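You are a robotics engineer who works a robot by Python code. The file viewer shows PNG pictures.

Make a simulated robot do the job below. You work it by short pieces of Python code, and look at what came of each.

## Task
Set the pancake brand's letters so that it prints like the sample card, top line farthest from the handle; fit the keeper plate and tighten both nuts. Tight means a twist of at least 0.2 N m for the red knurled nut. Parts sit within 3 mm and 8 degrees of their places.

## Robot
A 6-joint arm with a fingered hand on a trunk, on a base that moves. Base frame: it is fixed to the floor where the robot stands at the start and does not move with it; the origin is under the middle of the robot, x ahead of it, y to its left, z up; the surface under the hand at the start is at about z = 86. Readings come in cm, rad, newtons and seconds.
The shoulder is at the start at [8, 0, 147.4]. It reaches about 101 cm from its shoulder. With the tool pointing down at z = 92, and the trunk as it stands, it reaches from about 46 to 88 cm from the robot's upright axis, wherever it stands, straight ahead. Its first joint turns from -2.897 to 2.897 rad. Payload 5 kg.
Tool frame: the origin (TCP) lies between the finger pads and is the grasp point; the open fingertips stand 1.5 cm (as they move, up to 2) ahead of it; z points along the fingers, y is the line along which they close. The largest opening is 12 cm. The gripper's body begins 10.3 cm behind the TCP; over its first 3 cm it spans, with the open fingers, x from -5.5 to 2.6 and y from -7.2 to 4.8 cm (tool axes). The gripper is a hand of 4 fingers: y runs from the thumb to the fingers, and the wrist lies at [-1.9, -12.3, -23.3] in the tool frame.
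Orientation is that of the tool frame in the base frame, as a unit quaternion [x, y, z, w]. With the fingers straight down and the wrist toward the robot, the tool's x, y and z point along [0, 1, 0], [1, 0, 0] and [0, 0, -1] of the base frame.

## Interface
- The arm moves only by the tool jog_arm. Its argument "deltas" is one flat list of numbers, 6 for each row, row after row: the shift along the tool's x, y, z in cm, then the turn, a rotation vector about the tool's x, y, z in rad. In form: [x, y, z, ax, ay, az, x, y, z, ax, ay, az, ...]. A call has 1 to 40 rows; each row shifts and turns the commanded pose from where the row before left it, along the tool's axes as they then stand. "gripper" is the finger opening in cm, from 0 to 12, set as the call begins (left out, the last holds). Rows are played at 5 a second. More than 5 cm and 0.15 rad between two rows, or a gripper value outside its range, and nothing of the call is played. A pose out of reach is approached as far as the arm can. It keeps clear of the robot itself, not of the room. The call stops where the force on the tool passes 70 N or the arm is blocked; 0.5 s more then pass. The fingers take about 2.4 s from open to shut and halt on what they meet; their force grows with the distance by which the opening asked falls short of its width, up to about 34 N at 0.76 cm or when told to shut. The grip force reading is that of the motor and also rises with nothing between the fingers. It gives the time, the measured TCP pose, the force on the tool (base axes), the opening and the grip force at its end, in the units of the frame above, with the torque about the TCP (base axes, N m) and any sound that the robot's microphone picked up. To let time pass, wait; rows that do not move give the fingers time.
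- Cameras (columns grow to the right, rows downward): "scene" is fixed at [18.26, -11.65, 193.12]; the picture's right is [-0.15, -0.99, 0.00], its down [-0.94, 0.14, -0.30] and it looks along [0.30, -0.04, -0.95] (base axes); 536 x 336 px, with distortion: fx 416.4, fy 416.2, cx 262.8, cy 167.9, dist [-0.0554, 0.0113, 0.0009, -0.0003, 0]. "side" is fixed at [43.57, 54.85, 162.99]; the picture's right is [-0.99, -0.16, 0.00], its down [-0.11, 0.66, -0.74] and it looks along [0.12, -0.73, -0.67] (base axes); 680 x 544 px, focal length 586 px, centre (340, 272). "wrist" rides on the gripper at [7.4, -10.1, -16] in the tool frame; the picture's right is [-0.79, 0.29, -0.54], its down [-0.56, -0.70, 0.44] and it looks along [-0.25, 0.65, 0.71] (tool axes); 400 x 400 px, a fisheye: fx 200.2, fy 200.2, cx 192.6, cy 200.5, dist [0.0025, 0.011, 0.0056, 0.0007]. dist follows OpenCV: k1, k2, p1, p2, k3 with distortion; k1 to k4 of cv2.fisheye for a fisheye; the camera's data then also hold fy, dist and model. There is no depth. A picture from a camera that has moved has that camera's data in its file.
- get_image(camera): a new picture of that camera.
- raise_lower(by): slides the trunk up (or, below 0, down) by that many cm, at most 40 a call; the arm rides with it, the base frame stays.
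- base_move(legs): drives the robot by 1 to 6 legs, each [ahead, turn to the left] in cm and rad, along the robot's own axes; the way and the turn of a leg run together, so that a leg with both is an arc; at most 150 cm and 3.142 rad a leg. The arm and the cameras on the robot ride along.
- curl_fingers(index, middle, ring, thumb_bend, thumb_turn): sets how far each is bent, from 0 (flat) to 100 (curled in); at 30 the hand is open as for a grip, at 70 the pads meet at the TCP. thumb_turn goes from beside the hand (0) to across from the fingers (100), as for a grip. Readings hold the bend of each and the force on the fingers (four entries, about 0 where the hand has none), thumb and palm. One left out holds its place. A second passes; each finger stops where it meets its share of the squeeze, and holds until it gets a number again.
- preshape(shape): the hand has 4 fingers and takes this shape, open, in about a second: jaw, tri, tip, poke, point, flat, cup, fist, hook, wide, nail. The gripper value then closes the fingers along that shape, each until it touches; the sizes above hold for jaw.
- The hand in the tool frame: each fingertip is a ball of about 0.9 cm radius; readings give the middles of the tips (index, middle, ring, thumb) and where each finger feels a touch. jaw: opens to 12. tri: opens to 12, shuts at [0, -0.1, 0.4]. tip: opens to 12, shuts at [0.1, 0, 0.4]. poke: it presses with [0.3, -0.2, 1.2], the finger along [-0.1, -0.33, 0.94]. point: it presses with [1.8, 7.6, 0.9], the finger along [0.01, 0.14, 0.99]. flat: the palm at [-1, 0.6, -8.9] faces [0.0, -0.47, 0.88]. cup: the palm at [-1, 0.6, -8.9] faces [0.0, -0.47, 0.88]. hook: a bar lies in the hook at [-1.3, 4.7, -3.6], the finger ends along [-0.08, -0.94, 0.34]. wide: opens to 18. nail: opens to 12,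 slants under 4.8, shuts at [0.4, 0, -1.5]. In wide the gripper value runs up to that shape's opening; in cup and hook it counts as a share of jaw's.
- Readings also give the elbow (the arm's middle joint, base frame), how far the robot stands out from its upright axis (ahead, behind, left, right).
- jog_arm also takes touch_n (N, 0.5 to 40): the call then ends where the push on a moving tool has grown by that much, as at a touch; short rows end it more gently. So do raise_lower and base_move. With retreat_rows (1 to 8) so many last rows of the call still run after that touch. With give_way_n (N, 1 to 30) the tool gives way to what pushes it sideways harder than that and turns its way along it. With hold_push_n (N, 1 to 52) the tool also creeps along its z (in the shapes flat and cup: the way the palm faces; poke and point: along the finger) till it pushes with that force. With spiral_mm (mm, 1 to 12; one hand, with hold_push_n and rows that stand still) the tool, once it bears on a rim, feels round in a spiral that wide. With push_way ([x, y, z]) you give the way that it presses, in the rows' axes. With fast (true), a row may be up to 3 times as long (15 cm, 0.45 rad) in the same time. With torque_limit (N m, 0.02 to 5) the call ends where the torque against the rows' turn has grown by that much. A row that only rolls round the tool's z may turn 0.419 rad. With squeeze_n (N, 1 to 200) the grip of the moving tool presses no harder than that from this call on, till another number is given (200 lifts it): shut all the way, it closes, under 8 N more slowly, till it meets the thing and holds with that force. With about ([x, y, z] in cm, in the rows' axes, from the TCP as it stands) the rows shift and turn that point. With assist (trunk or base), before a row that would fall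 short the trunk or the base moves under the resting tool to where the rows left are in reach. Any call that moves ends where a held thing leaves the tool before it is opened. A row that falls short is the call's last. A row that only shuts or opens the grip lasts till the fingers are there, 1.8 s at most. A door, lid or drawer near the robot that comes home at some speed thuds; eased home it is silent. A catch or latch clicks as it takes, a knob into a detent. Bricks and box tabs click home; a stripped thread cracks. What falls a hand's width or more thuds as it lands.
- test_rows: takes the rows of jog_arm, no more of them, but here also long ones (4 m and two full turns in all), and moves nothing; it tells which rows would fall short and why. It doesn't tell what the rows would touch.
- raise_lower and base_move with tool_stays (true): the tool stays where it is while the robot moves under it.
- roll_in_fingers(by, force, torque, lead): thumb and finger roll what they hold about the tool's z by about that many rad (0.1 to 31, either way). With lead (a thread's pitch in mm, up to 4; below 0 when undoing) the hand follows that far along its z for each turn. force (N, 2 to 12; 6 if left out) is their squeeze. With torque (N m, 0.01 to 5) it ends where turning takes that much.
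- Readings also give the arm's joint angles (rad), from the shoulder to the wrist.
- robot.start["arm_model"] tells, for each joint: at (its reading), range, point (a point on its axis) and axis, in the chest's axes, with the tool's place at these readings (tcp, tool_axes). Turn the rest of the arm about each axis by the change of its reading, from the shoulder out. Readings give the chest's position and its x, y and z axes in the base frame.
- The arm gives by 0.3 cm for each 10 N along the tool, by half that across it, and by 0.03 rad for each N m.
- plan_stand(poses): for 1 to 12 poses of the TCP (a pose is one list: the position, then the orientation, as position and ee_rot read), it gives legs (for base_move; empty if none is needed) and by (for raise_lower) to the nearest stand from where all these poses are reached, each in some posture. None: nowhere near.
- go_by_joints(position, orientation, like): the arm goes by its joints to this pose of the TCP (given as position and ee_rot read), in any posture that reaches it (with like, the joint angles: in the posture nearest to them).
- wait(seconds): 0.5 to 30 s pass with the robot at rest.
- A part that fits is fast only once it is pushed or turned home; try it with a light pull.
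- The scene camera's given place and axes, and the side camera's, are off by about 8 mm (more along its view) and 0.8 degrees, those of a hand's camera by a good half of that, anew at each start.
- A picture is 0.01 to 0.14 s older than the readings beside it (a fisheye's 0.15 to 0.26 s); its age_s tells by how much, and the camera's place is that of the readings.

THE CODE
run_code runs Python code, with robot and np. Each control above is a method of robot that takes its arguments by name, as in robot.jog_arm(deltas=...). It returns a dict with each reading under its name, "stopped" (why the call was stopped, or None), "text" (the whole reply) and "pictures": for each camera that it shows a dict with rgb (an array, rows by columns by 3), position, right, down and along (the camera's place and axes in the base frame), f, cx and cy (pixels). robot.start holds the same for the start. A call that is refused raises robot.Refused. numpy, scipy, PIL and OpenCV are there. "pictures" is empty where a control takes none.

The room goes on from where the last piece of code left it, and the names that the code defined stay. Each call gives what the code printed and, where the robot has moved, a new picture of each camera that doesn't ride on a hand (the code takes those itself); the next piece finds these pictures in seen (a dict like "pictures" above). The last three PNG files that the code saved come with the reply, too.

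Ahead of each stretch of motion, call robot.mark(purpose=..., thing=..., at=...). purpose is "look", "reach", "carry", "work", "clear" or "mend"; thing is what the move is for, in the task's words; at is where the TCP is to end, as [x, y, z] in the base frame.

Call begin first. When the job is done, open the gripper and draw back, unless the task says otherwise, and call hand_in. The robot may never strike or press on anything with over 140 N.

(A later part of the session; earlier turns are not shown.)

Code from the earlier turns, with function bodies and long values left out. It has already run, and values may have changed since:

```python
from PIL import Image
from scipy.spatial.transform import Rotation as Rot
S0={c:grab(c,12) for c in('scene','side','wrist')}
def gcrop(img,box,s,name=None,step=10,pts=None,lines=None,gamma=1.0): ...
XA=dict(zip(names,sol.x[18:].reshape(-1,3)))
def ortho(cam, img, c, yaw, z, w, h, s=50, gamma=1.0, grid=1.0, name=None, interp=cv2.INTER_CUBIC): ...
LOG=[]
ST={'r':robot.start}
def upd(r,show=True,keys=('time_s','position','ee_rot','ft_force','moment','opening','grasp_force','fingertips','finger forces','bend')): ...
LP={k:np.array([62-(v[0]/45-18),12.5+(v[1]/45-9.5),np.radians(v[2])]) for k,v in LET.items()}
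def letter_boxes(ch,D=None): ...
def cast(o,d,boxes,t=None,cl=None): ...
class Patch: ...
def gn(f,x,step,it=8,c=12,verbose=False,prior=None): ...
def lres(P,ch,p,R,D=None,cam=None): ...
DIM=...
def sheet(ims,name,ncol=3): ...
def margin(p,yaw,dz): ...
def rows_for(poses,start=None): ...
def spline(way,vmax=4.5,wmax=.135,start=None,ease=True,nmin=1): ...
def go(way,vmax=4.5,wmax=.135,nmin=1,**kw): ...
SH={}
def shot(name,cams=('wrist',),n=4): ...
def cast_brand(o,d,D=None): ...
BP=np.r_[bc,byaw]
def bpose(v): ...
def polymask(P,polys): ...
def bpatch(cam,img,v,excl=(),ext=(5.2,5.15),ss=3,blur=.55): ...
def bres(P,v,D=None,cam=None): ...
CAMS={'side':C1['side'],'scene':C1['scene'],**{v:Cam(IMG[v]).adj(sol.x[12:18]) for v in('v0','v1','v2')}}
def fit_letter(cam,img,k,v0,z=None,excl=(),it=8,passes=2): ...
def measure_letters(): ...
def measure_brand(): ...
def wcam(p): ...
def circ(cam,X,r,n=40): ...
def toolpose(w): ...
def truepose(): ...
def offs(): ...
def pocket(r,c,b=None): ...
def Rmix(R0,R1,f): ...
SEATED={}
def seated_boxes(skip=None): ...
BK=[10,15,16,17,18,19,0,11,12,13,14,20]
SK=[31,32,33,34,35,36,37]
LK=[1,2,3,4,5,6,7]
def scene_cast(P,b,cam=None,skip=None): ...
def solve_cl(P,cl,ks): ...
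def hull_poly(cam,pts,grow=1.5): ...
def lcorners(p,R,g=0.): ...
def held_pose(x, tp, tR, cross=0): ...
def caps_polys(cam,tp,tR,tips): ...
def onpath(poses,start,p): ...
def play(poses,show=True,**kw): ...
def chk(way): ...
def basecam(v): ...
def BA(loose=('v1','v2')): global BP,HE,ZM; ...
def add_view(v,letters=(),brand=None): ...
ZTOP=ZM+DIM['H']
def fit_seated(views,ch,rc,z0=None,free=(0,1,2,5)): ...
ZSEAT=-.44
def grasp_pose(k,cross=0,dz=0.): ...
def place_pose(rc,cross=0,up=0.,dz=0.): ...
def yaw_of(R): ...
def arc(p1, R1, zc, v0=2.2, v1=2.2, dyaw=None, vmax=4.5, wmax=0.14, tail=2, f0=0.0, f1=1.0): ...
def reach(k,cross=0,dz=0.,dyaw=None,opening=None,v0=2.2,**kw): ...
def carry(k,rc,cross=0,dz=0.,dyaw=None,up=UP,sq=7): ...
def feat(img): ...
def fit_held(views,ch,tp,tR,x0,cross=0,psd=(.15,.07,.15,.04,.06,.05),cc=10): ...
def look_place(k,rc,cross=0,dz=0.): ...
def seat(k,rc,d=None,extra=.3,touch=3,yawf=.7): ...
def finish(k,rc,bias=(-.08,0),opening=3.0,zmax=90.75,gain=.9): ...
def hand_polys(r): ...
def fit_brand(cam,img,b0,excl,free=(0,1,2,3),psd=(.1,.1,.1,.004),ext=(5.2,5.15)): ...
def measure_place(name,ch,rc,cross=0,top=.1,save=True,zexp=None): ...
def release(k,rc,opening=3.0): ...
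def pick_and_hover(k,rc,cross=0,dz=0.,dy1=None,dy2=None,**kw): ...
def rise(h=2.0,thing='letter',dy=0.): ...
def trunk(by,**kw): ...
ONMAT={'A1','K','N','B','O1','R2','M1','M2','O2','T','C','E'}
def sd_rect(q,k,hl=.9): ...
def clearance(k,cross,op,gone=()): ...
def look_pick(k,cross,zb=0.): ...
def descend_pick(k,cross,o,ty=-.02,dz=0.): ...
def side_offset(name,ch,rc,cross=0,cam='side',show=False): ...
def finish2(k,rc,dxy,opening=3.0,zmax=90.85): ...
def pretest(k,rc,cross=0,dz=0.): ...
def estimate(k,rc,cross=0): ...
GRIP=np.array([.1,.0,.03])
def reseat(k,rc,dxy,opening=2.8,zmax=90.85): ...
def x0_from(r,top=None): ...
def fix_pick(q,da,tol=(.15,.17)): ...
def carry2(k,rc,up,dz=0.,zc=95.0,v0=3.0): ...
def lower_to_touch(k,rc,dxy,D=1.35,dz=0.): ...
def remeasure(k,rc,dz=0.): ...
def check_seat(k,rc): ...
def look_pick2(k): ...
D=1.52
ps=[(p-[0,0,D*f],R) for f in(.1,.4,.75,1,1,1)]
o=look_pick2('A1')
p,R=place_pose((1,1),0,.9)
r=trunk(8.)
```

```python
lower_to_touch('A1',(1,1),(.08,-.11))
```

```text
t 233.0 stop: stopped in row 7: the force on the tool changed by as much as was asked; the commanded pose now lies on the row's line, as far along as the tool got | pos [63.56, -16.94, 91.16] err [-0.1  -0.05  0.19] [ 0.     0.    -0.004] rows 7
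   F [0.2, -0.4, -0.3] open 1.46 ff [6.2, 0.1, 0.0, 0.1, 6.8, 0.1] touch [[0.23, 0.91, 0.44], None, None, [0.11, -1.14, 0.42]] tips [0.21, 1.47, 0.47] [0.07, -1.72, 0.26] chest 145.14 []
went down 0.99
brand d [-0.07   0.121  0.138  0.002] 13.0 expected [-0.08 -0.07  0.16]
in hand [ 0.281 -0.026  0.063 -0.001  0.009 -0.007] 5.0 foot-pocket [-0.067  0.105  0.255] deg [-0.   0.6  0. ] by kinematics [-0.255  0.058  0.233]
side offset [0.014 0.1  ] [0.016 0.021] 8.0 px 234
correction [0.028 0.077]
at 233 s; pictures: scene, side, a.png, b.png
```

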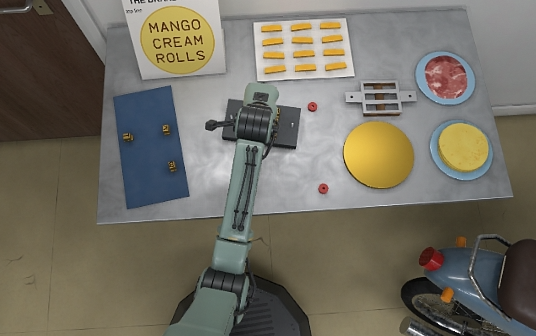

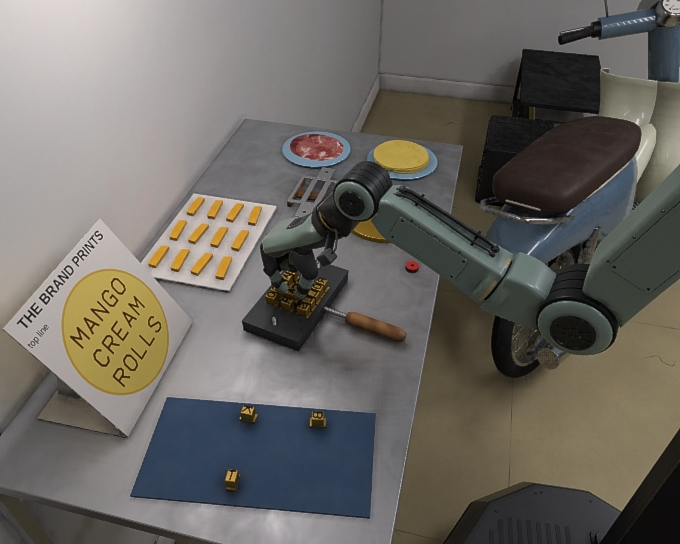

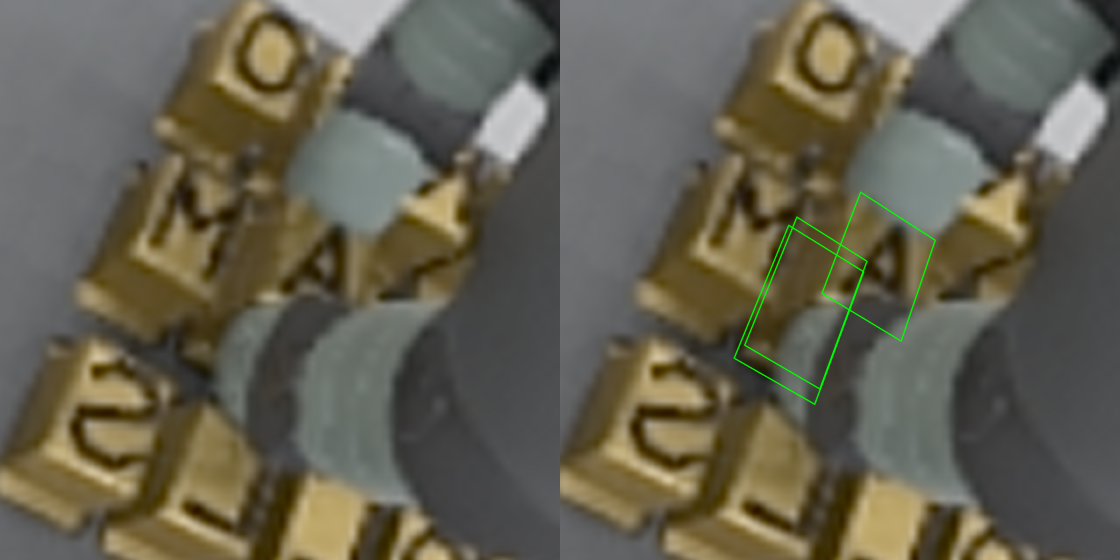

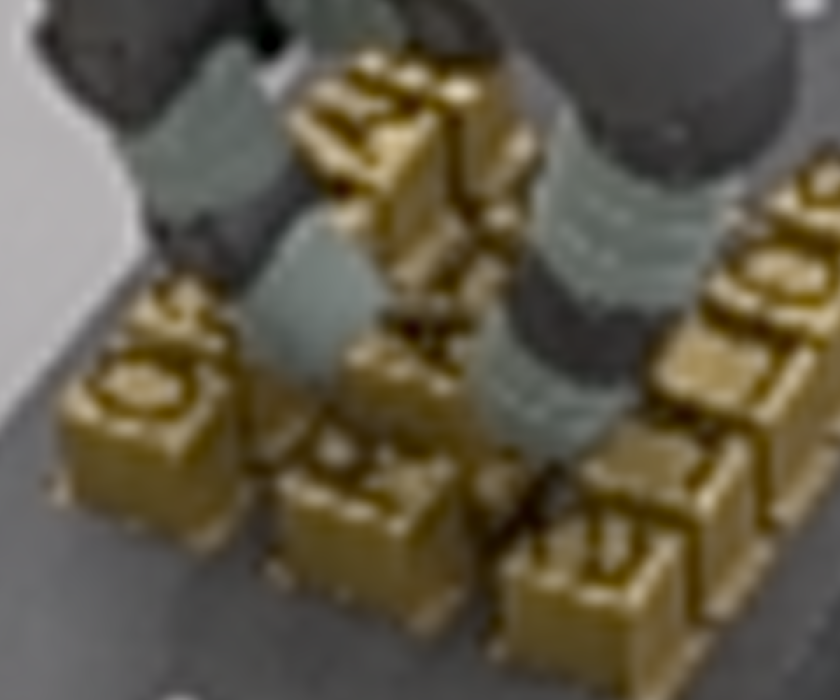

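```python
import inspect
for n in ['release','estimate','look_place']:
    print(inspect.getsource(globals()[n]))
remeasure('A1',(1,1))
```

```text
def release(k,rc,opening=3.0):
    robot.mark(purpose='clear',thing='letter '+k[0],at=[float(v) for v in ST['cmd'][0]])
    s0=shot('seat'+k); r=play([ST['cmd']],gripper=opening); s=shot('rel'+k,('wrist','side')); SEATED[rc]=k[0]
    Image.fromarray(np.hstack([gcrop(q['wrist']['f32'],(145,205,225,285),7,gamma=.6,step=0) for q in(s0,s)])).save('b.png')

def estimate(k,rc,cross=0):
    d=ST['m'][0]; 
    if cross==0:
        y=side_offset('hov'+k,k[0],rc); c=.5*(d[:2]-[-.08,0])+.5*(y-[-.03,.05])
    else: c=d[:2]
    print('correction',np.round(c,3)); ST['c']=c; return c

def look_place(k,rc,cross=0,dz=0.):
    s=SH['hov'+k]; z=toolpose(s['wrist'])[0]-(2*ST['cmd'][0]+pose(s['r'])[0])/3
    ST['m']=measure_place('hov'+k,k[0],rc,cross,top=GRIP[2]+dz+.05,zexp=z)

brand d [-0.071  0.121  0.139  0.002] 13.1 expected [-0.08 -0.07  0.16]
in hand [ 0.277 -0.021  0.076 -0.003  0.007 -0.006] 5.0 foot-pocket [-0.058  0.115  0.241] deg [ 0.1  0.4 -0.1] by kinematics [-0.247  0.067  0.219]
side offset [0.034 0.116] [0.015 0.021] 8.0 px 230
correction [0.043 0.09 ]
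at 233 s; pictures: a.png, b.png
```

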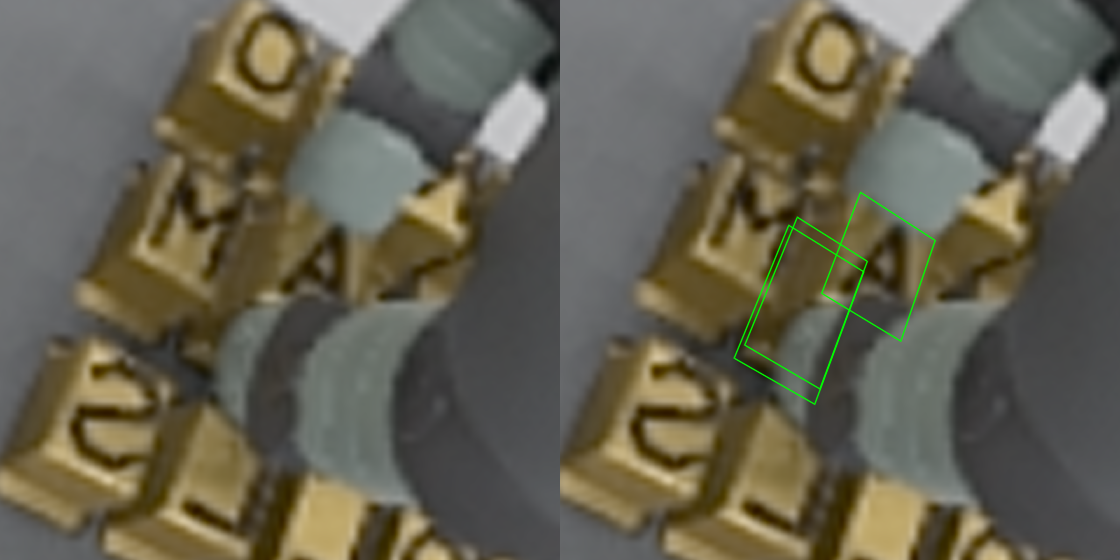

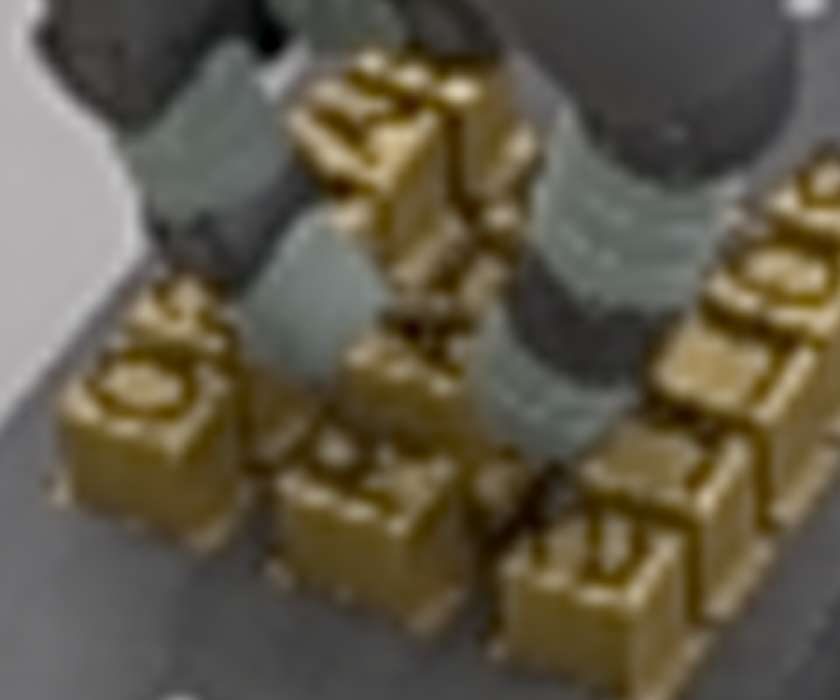

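```python
p0,R0=ST['cmd']; Rk=pocket(1,1)[1]; p=p0-Rk@np.array([.03,.09,0])
robot.mark(purpose='carry',thing='letter A',at=[float(v) for v in p])
play([(p+[0,0,.02],R0),(p,R0),(p,R0)])
remeasure('A1',(1,1))
```

```text
t 233.6 stop: None | pos [63.4, -16.79, 91.42] err [-0.18  0.04  0.26] [ 0.     0.    -0.004] rows 3
   F [2.1, -0.8, 1.5] open 1.46 ff [6.4, 0.0, 0.1, 0.1, 8.4, 0.1] touch [[0.2, 0.88, 0.57], None, None, [0.1, -1.22, 0.62]] tips [0.21, 1.47, 0.47] [0.07, -1.72, 0.26] chest 145.14 []
brand d [-0.226  0.057  0.056  0.003] 13.4 expected [-0.2  -0.12  0.07]
in hand [ 0.269 -0.025  0.091  0.     0.01  -0.003] 5.1 foot-pocket [-0.138  0.013  0.302] deg [-0.1  0.6 -0.2] by kinematics [-0.297 -0.067  0.291]
side offset [-0.022  0.033] [0.017 0.021] 7.8 px 236
correction [-0.025 -0.002]
at 234 s; pictures: scene, side, a.png, b.png
```

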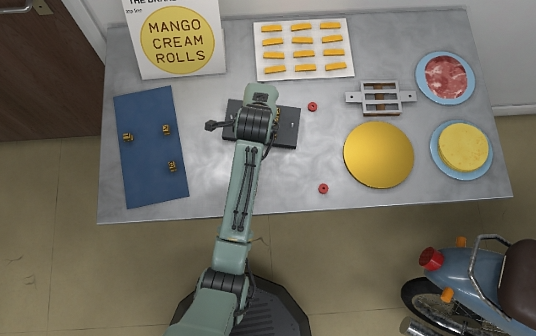

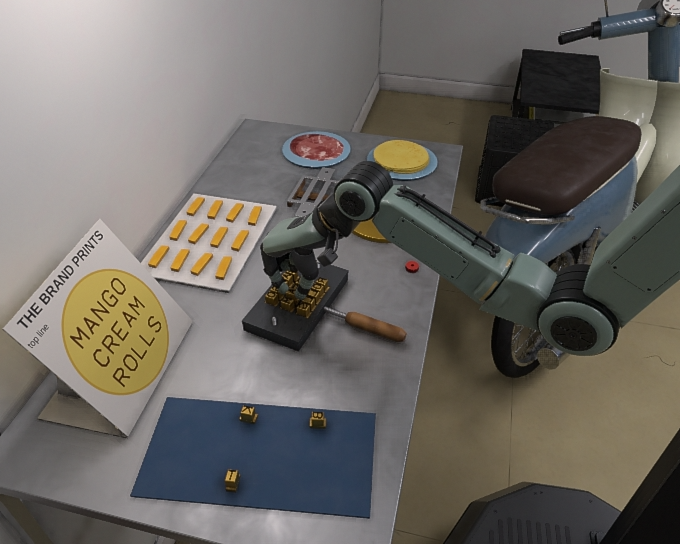

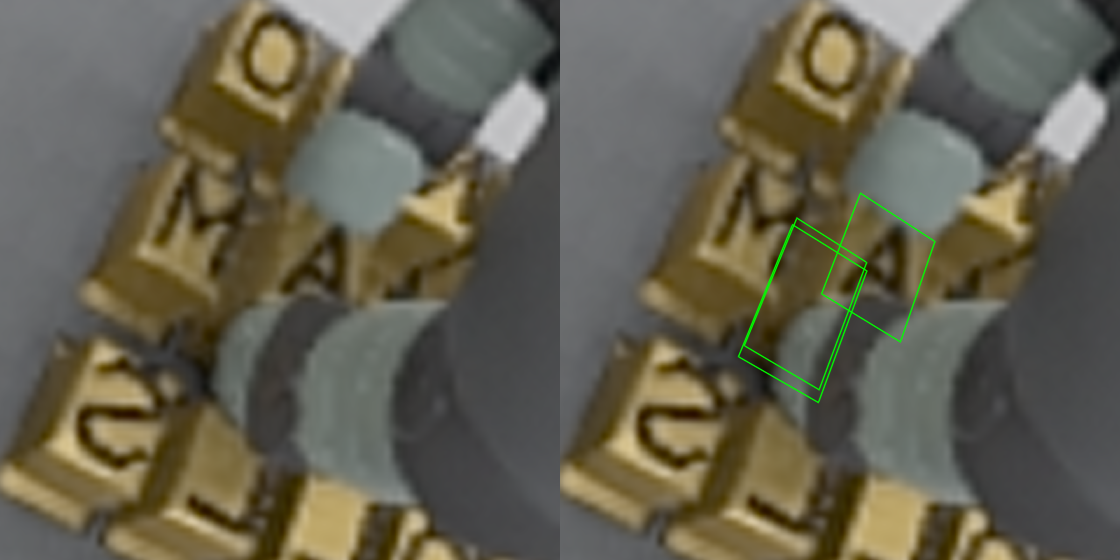

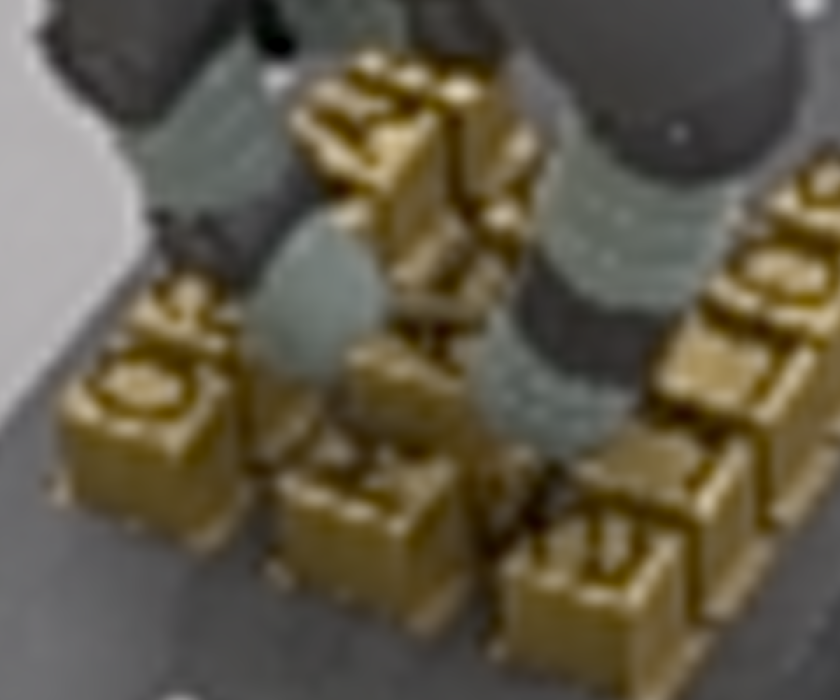

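```python
release('A1',(1,1),1.9); check_seat('A1',(1,1))
```

```text
t 234.6 stop: None | pos [63.39, -16.79, 91.41] err [-0.19  0.04  0.25] [ 0.     0.    -0.004] rows 1
   F [1.37, -0.63, 0.7] open 1.98 ff [1.3, 0.0, 0.0, 0.0, 3.8, 0.0] touch [[0.31, 1.51, 0.61], None, None, [0.42, -2.05, 0.92]] tips [0.23, 1.79, 0.39] [0.07, -1.72, 0.26] chest 145.14 []
seat fit [ 0.    0.   -0.76 -0.13  0.12 -0.04] 12.2
at 235 s; pictures: scene, side, b.png, c.png
```

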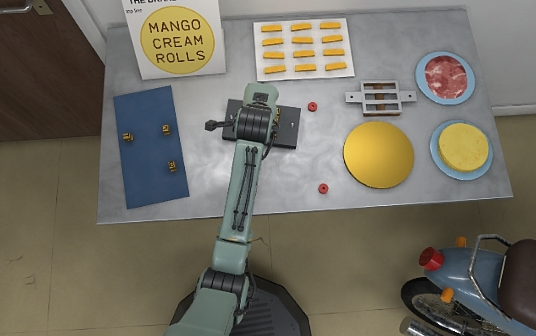

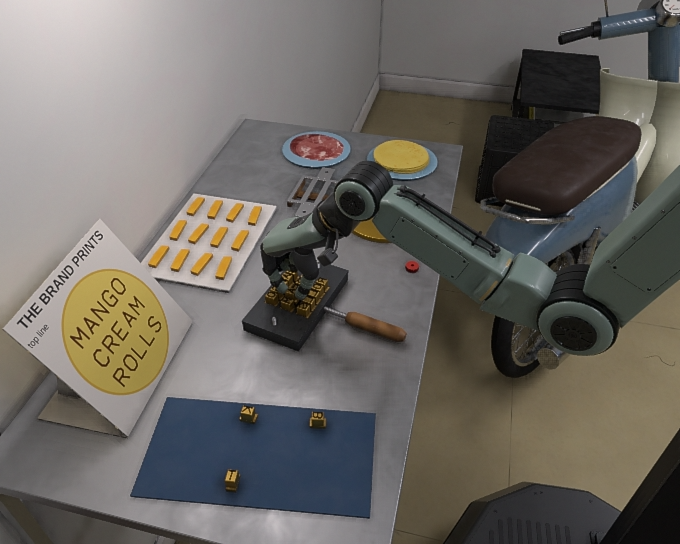

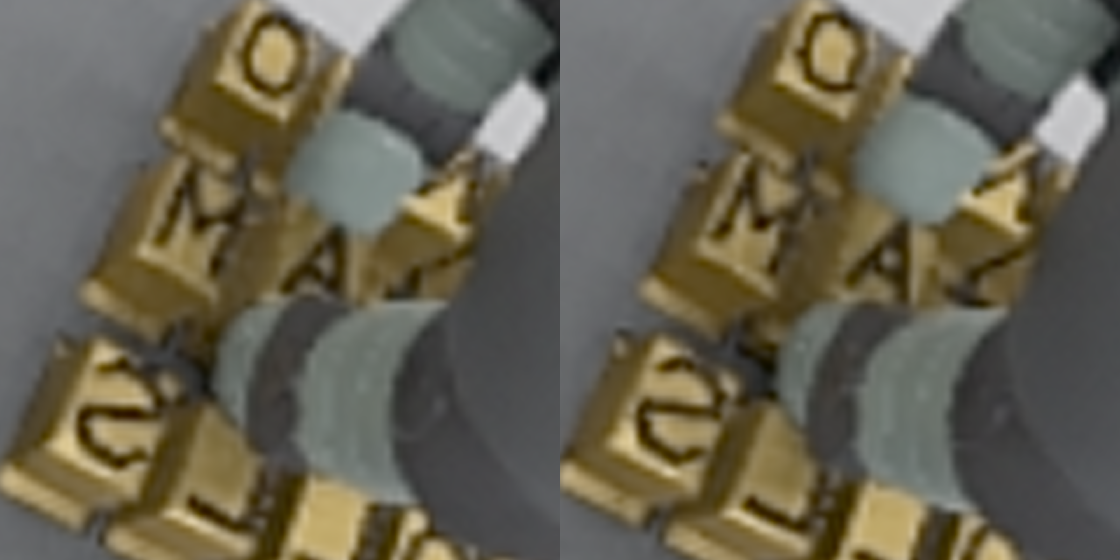

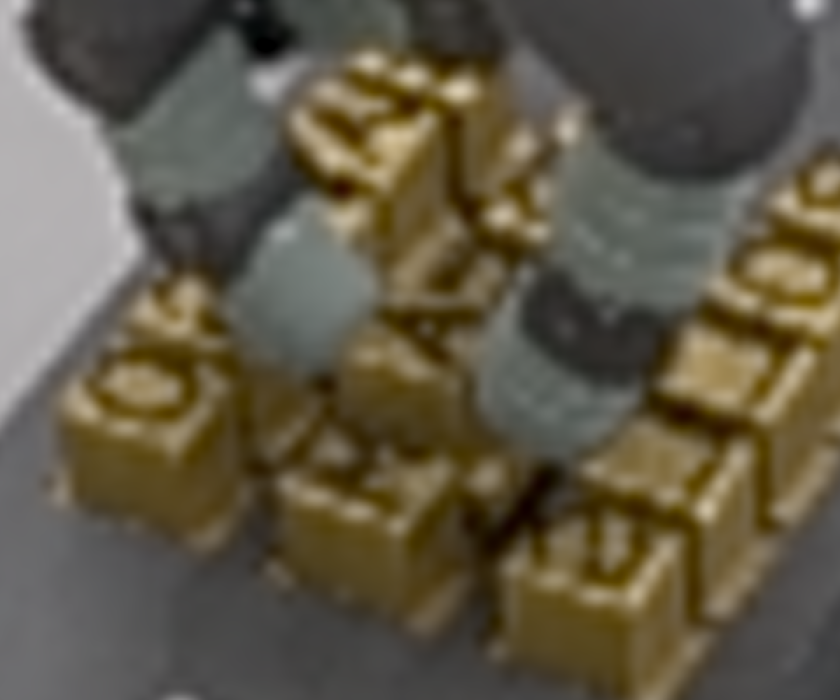

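```python
s=shot('relA1',('wrist','side'),10); s0=SH['hovA1']
a=np.hstack([gcrop(q['wrist']['f32'],(165,220,215,270),11,gamma=.6,step=0) for q in(s0,s)])
uv=CAMS['side'].proj(pocket(1,1)[0]+[0,0,2]).astype(int)
b=np.hstack([gcrop(q['side']['f32'],(uv[0]-12,uv[1]-12,uv[0]+13,uv[1]+13),22,gamma=.6,step=0) for q in(s0,s)])
Image.fromarray(np.vstack([a,b])).save('a.png')
```

```text
at 235 s; pictures: a.png
```

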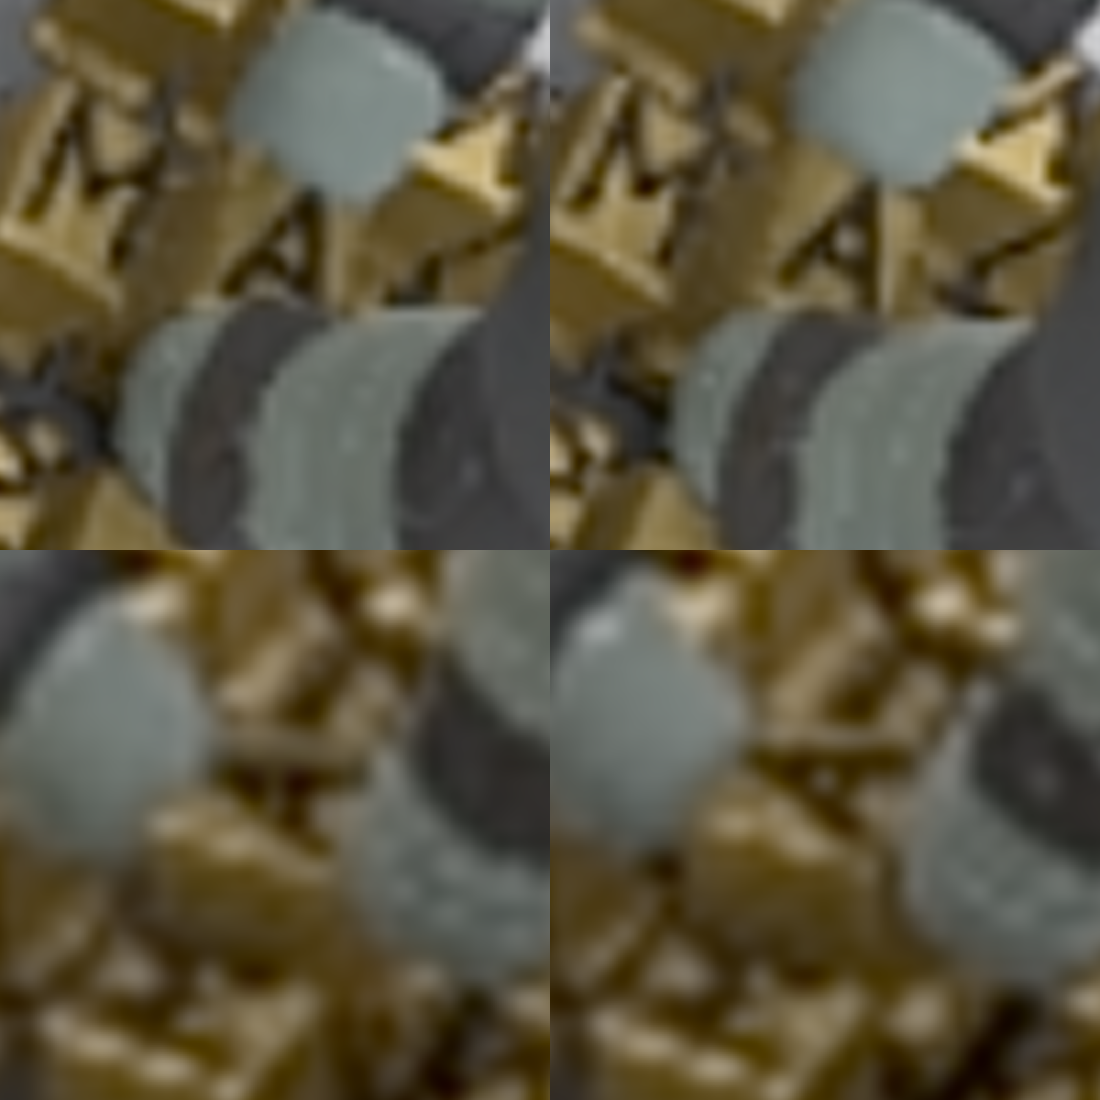

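```python
def fit_free(name,ch,rc,x0,cams=('wrist','side'),b=None,psd=(.15,.15,.2,.15,.1,.06)):
    s=SH[name]; cw=wcam(s['wrist']); hp=hand_polys(s['r']); tp,tR=toolpose(s['wrist']); Rk=pocket(*rc)[1]
    def ps(x,b):
        pk,Rk=pocket(*rc,b); return pk+Rk@x[:3],Rk@Rot.from_rotvec(x[3:]).as_matrix()
    x0=np.array(x0,float); SEATED.pop(rc,None)
    if b is None: b,e,Pb=fit_brand(cw,s['wrist']['f32'],ST['m'][3],hp+[hull_poly(cw,lcorners(*ps(x0,ST['m'][3]),.3))])
    views=[]
    if 'wrist' in cams: views.append((cw,s['wrist']['f32'],b,hp))
    if 'side' in cams: views.append((CAMS['side'],s['side']['f32'],BP,caps_polys(CAMS['side'],tp,tR,s['r']['fingertips'])))
    Ps=[]
    for cam,img,bb,excl in views:
        poly=hull_poly(cam,lcorners(*ps(x0,bb)),2); P=Patch(cam,img,np.r_[poly.min(0)-3,poly.max(0)+4],5,.6); P.mask=polymask(P,[poly])
        for q in excl: P.mask&=~polymask(P,[q])
        P.bg=scene_cast(P,bb,skip=rc); P.b=bb; Ps.append(P)
    LB=letter_boxes(ch)
    def f(x):
        out=[]
        for P in Ps:
            o,d=P.rays(*ps(x,P.b)); t,cl=cast(o,d,LB,P.bg[0].copy(),P.bg[1].copy()); out.append(solve_cl(P,cl,BK+SK+LK))
        return np.concatenate(out)
    x,e,sd=gn(f,x0,np.array([.03]*3+[.025]*3),it=12,c=8,prior=(x0,np.array(psd)/2)); f(x)
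    print(name,cams,np.round(x,3),round(e,2),np.round(sd,3)); return x,Ps,b
x,Ps,b0=fit_free('hovA1','A',(1,1),[0,0,.3,0,0,0]); im=[P.show(9) for P in Ps]
x,Ps,b1=fit_free('relA1','A',(1,1),[0,0,.25,-.08,0,0]); im+=[P.show(9) for P in Ps]
for c in('wrist','side'):
    fit_free('hovA1','A',(1,1),[0,0,.3,0,0,0],(c,),b0); fit_free('relA1','A',(1,1),[0,0,.25,-.08,0,0],(c,),b1)
sheet(im,'a.png',2); print(DIM,ZSEAT)
```

```text
hovA1 ('wrist', 'side') [-0.125 -0.04   0.529  0.035 -0.035  0.016] 6.24 [0.028 0.039 0.035 0.02  0.014 0.016]
relA1 ('wrist', 'side') [-0.111 -0.021  0.505  0.005 -0.01  -0.021] 6.95 [0.027 0.03  0.03  0.014 0.012 0.012]
hovA1 ('wrist',) [-0.11   0.043  0.412  0.046 -0.019  0.   ] 5.0 [0.031 0.048 0.06  0.027 0.014 0.018]
relA1 ('wrist',) [-0.003  0.062  0.259 -0.023 -0.013 -0.043] 6.03 [0.029 0.038 0.054 0.017 0.013 0.012]
hovA1 ('side',) [ 0.048 -0.005  0.361  0.004 -0.047  0.025] 7.48 [0.077 0.063 0.066 0.026 0.031 0.03 ]
relA1 ('side',) [-0.014  0.035  0.415 -0.015 -0.018  0.024] 7.86 [0.061 0.053 0.073 0.026 0.025 0.026]
{'w': 1.38, 'l': 1.77, 'H': 2.08, 'lf': 2.38, 'hf': 0.42, 'g': 0.22, 'gw': 0.92, 'gh': 1.275, 'sw': 0.145} -0.44
at 235 s; pictures: none, as the robot has not moved
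```

```python
W=max(i.shape[1] for i in im)
Image.fromarray(np.vstack([np.pad(i,((0,0),(0,W-i.shape[1]),(0,0))) for i in im])).save('b.png')
for l in LOG[-14:]: print(l['time_s'],l['position'],l['opening'],l['ft_force'],l['finger forces'],l['fingertips'][0],l['fingertips'][3],l.get('touch'))
```

```text
213.3 [62.42, -20.44, 92.29] 1.3 [0.8, 0.4, -0.4] [6.8, 0.0, 0.0, 0.0, 6.8, 0.0] [0.24, 1.5, 0.53] [0.06, -1.64, 0.25] [[0.03, 0.86, 0.52], None, None, [0.09, -0.85, 0.35]]
215.4 [62.46, -20.27, 91.37] 1.23 [0.9, -0.1, 1.1] [7.6, 0.1, 0.1, 0.0, 8.6, 0.0] [0.19, 1.59, 0.49] [0.07, -1.59, 0.31] [[0.18, 0.9, 0.52], None, None, [0.11, -1.02, 0.45]]
216.7 [62.49, -20.41, 91.41] 2.08 [1.3, -1.1, 1.9] [0.3, 0.0, 0.0, 0.0, 2.1, 0.0] [0.11, 1.76, 0.51] [0.06, -1.77, 0.2] [None, None, None, [0.45, -2.41, 0.99]]
217.9 [62.42, -20.2, 92.82] 2.15 [-0.2, -1.0, -0.2] [0.0, 0.0, 0.0, 0.1, 0.1, 0.1] [0.24, 1.87, 0.5] [0.05, -1.97, 0.32] None
221.2 [76.86, 6.94, 99.06] 2.92 [0.0, 0.2, 0.1] [0.0, 0.0, 0.0, 0.0, 0.0, 0.1] [0.1, 2.35, 0.44] [-0.07, -2.56, 0.19] None
222.7 [77.03, 7.06, 90.63] 2.92 [0.0, -0.5, 0.1] [0.0, 0.1, 0.1, 0.0, 0.0, 0.1] [0.1, 2.35, 0.44] [-0.07, -2.56, 0.19] None
223.2 [77.03, 7.06, 90.59] 2.92 [0.3, -0.6, -0.7] [0.0, 0.0, 0.0, 0.0, 0.0, 0.0] [0.1, 2.35, 0.44] [-0.07, -2.56, 0.19] None
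224.6 [77.11, 7.05, 89.22] 2.92 [-0.1, -1.3, 0.8] [0.0, 0.0, 0.0, 0.0, 0.0, 0.1] [0.1, 2.35, 0.44] [-0.07, -2.56, 0.19] None
226.1 [77.09, 7.05, 89.18] 1.7 [-0.3, 0.5, -0.1] [5.9, 0.0, 0.0, 0.0, 5.8, 0.1] [0.21, 1.47, 0.47] [-0.06, -1.65, 0.33] [[0.15, 0.85, 0.39], None, None, [0.01, -0.94, 0.26]]
227.7 [77.18, 7.05, 97.04] 1.66 [-0.2, -0.5, -1.1] [5.8, 0.1, 0.1, 0.0, 5.8, 0.0] [0.21, 1.47, 0.47] [-0.06, -1.65, 0.33] [[0.24, 0.81, 0.4], None, None, [-0.11, -0.95, 0.26]]
230.9 [63.42, -16.9, 92.22] 1.47 [0.1, -0.8, -0.6] [5.3, 0.1, 0.0, 0.0, 5.4, 0.0] [0.21, 1.47, 0.47] [-0.04, -1.83, 0.33] [[0.23, 0.81, 0.5], None, None, [-0.02, -1.0, 0.42]]
233.0 [63.56, -16.94, 91.16] 1.46 [0.2, -0.4, -0.3] [6.2, 0.1, 0.0, 0.1, 6.8, 0.1] [0.21, 1.47, 0.47] [0.07, -1.72, 0.26] [[0.23, 0.91, 0.44], None, None, [0.11, -1.14, 0.42]]
233.6 [63.4, -16.79, 91.42] 1.46 [2.1, -0.8, 1.5] [6.4, 0.0, 0.1, 0.1, 8.4, 0.1] [0.21, 1.47, 0.47] [0.07, -1.72, 0.26] [[0.2, 0.88, 0.57], None, None, [0.1, -1.22, 0.62]]
234.6 [63.39, -16.79, 91.41] 1.98 [2.4, 0.6, 1.1] [1.3, 0.0, 0.0, 0.0, 3.8, 0.0] [0.23, 1.79, 0.39] [0.07, -1.72, 0.26] [[0.31, 1.51, 0.61], None, None, [0.42, -2.05, 0.92]]
at 235 s; pictures: b.png
```

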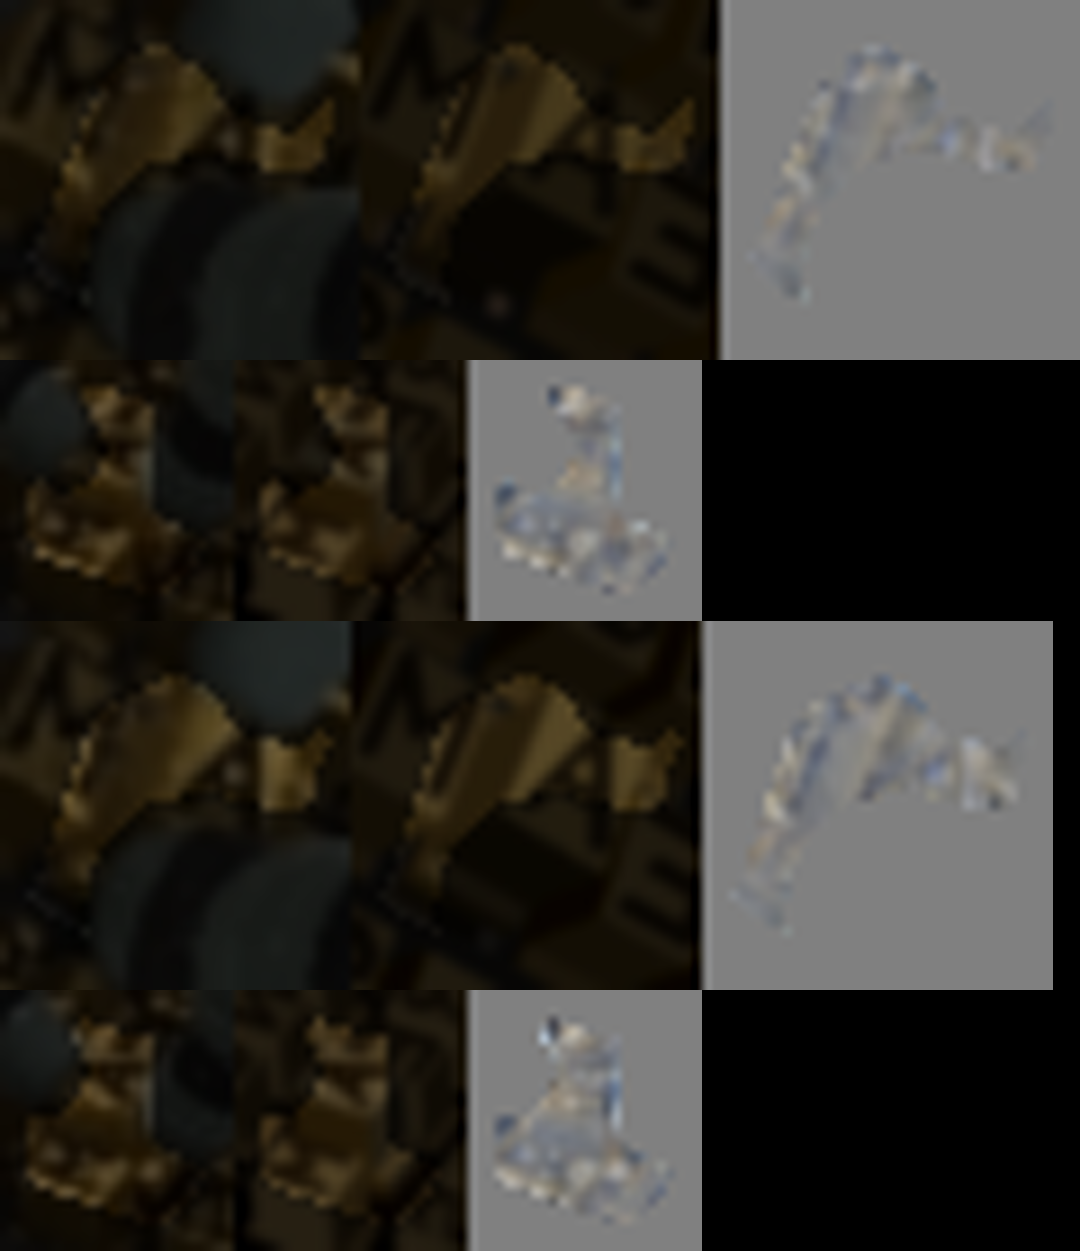

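```python
p0,R0=ST['cmd']; p=p0+[0,0,.3]
robot.mark(purpose='clear',thing='letter A',at=[float(v) for v in p])
play([(p0+[0,0,.1],R0),(p0+[0,0,.2],R0),(p,R0),(p,R0),(p,R0)])
s=shot('relA2',('wrist','side'),8); s0=SH['relA1']
def cmp2(s0,s,rc=(1,1)):
    a=np.hstack([gcrop(q['wrist']['f32'],(160,215,215,270),10,gamma=.6,step=0) for q in(s0,s)])
    uv=CAMS['side'].proj(pocket(*rc)[0]+[0,0,2]).astype(int)
    b=np.hstack([gcrop(q['side']['f32'],(uv[0]-12,uv[1]-12,uv[0]+13,uv[1]+13),22,gamma=.6,step=0) for q in(s0,s)])
    Image.fromarray(np.vstack([a,b])).save('a.png')
cmp2(s0,s)
```

```text
t 236.3 stop: None | pos [63.54, -16.82, 91.69] err [-0.04  0.01  0.23] [ 0.     0.    -0.004] rows 5
   F [0.95, -0.34, 0.72] open 1.83 ff [0.0, 0.0, 0.0, 0.0, 1.2, 0.0] touch [None, None, None, [0.46, -2.5, 1.31]] tips [0.18, 1.77, 0.52] [0.01, -1.92, 0.27] chest 145.14 []
at 236 s; pictures: scene, side, a.png
```

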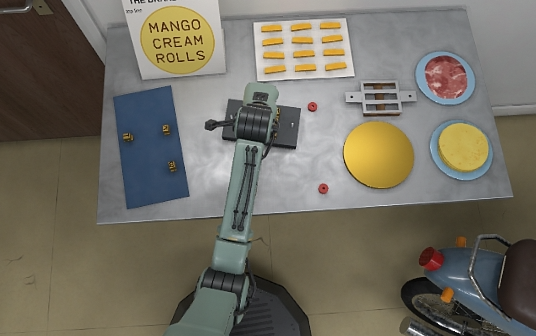

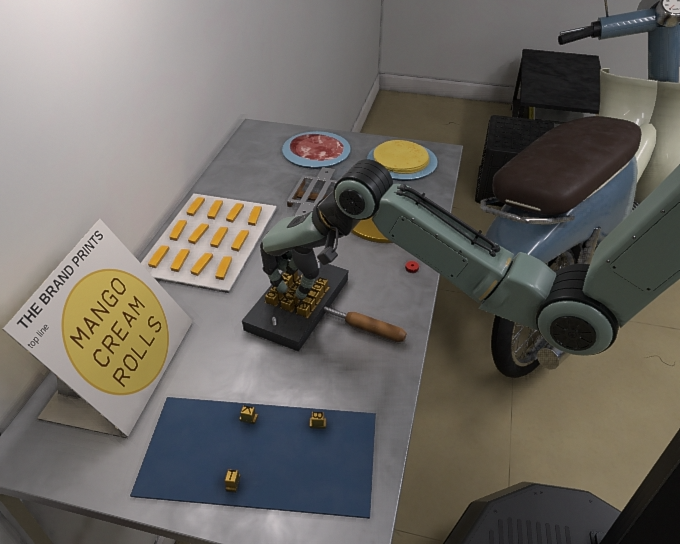

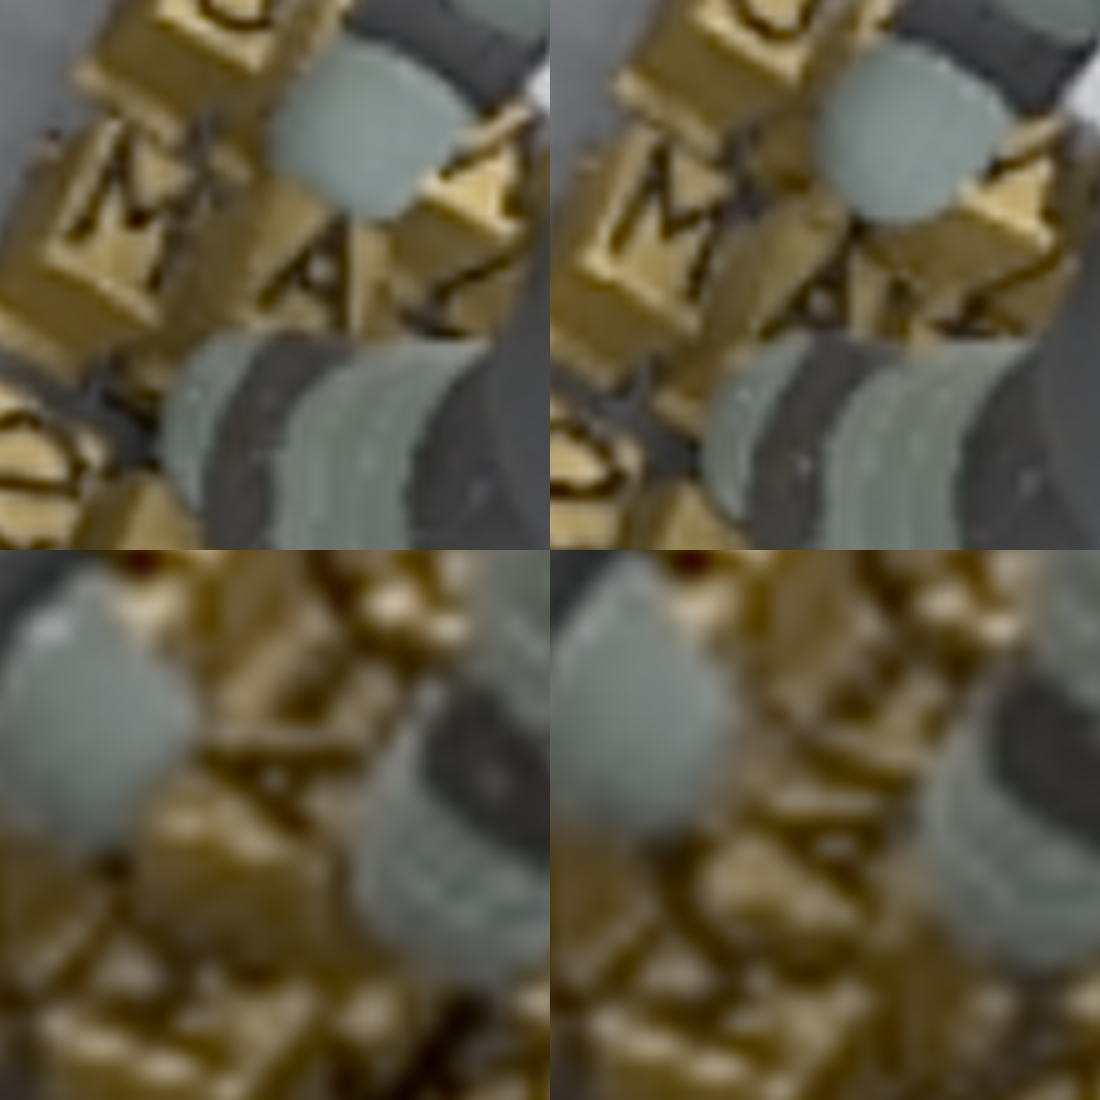

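```python
check_seat('A1',(1,1))
s=shot('k0',('scene','side','wrist'),12)
print(XA['kL'],XA['kR'],XA['sL'],XA['sR'],XA['n1'],XA['n2'])
kc=(XA['kL']+XA['kR'])/2
ims=[]
for cam,img in((CAMS['scene'],s['scene']['f32']),(CAMS['side'],S0['side']['f32'] if 'f32' in S0['side'] else S0['side']['rgb']),(wcam(s['wrist']),s['wrist']['f32']),(wcam(SH['v1']['wrist']),SH['v1']['wrist']['f32'])):
    ims.append(ortho(cam,img,kc,np.radians(-7),kc[2],22,16,32,gamma=.8))
sheet(ims,'a.png',2); print(list(SH.keys()))
```

```text
seat fit [ 0.    0.   -0.39 -0.01  0.   -0.01] 6.8
[ 67.07552968 -44.2176608   88.2431587 ] [ 65.07932717 -60.44926207  88.23983926] [ 65.37965656 -10.72938112  90.53480522] [ 60.68159842 -26.33039422  90.53803269] [ 66.33481471 -33.20892516  87.25837687] [ 42.93837231 -31.71530707  87.25565005]
['v1', 'v2', 'v0', 'g1a', 'g1b', 'h1', 'h1b', 'h1c', 'p1', 'r1', 'pickL2', 'hovL2', 'seatL2', 'relL2', 'pickS', 'hovS', 'seatS', 'relS', 'pickG', 'hovG', 'seatG', 'relG', 'pickR1', 'hovR1', 'seatR1', 'relR1', 't1', 'pickA2', 'hovA2', 'seatA2', 'relA2', 'pickM1', 'hovM1', 'seatM1', 'relM1', 'pickN', 'hovN', 'seatN', 'relN', 'pickO2', 'hovO2', 'seatO2', 'relO2', 'pickO1', 'hovO1', 'seatO1', 'relO1', 'pickC', 'hovC', 'seatC', 'relC', 'pickE', 'hovE', 'hovE_2', 'hovE_3', 'seatE', 'relE', 'pickM2', 'hovM2', 'seatM2', 'relM2', 'pickR2', 'gR2', 'gR2b', 'hovR2', 'seatR2', 'relR2', 't2', 'pickA1', 'gA1', 'hovA1', 'seatA1', 'relA1', 'k0']
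at 236 s; pictures: c.png, a.png
```

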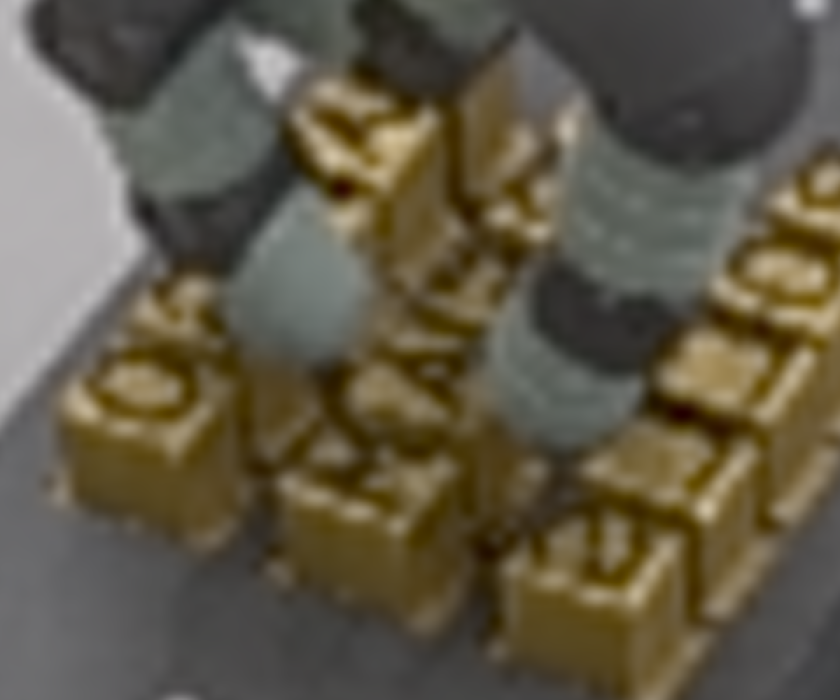

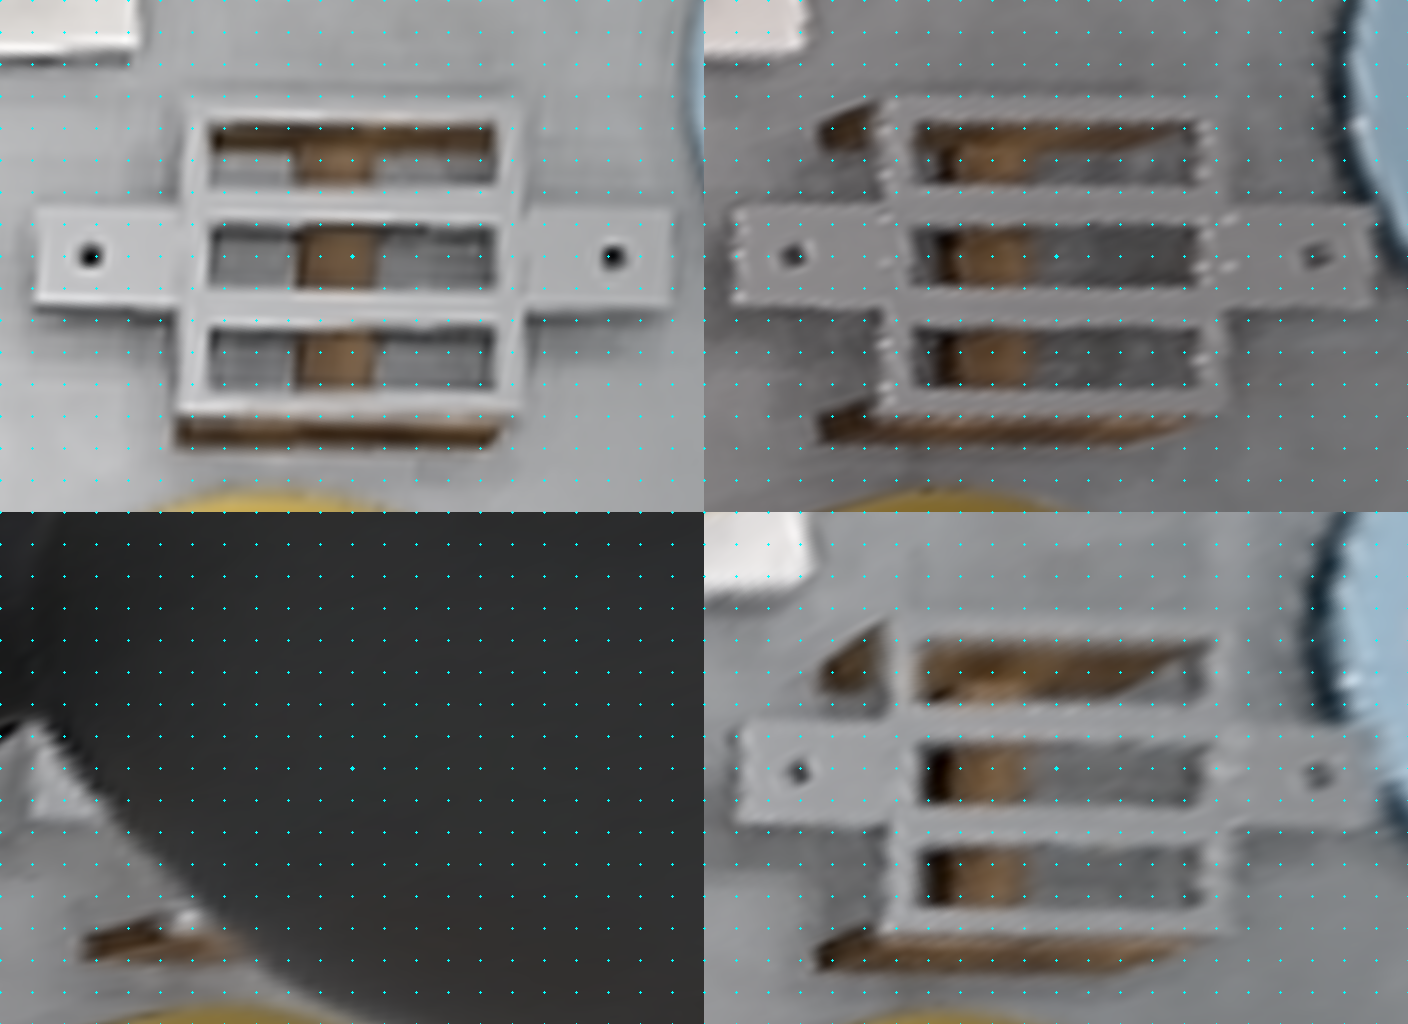

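```python
print(LOG[0]['opening'],LOG[0]['fingertips'],LOG[0]['position'],robot.start['fingertips'],robot.start['opening'])
g=lambda d:d['f32'] if 'f32' in d else d['rgb']
uv=CAMS['side'].proj(np.array(robot.start['position'])).astype(int); print(uv)
a=gcrop(g(S0['side']),(uv[0]-70,uv[1]-90,uv[0]+70,uv[1]+30),5,gamma=.7,step=0)
b=gcrop(g(S0['wrist']),(80,130,320,370),2.5,gamma=.7,step=0)
sheet([a,b],'a.png',2)
print(robot.start['arm_model'])
```

```text
11.61 [[0.06, 6.39, 0.47], [-1.14, -0.37, -4.99], [-3.24, -0.94, -6.34], [-0.08, -6.93, 0.25]] [49.72, -55.62, 117.08] [[0.86, 6.79, 0.41], [-1.35, 6.9, 0.54], [-3.68, 6.92, 0.05], [0.03, -6.9, 0.19]] 11.96
[398  63]
{'at': [1.09781, 0.89343, 0.0, 1.26257, 0.58032, -1.78495, -0.86254], 'range': [[-2.86234, 2.86234], [-1.15192, 2.16421], [0.0, 0.0], [0.03491, 2.56563], [-2.86234, 2.86234], [-2.00713, 2.00713], [-3.00197, 3.00197]], 'point': [[7.99, 0.03, 10.51], [7.99, 0.03, 0.01], [12.32, -8.44, -7.65], [23.55, -30.37, -22.49], [28.65, -40.35, -19.7], [37.42, -57.5, -6.94], [41.64, -57.5, -12.53]], 'axis': [[0.0001, -0.0002, -1.0], [-0.8902, -0.4555, 0.0], [0.0, 0.0, 0.0], [-0.8902, -0.4555, 0.0], [0.3797, -0.742, 0.5525], [-0.6065, -0.6506, -0.457], [0.6019, -0.0002, -0.7986]], 'slides': [False, False, False, False, False, False, False], 'tcp': [49.72, -55.56, -30.24], 'tool_axes': [[0.0, 1.0, -0.0002], [1.0, 0.0, 0.0001], [0.0001, -0.0002, -1.0]]}
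at 236 s; pictures: a.png
```

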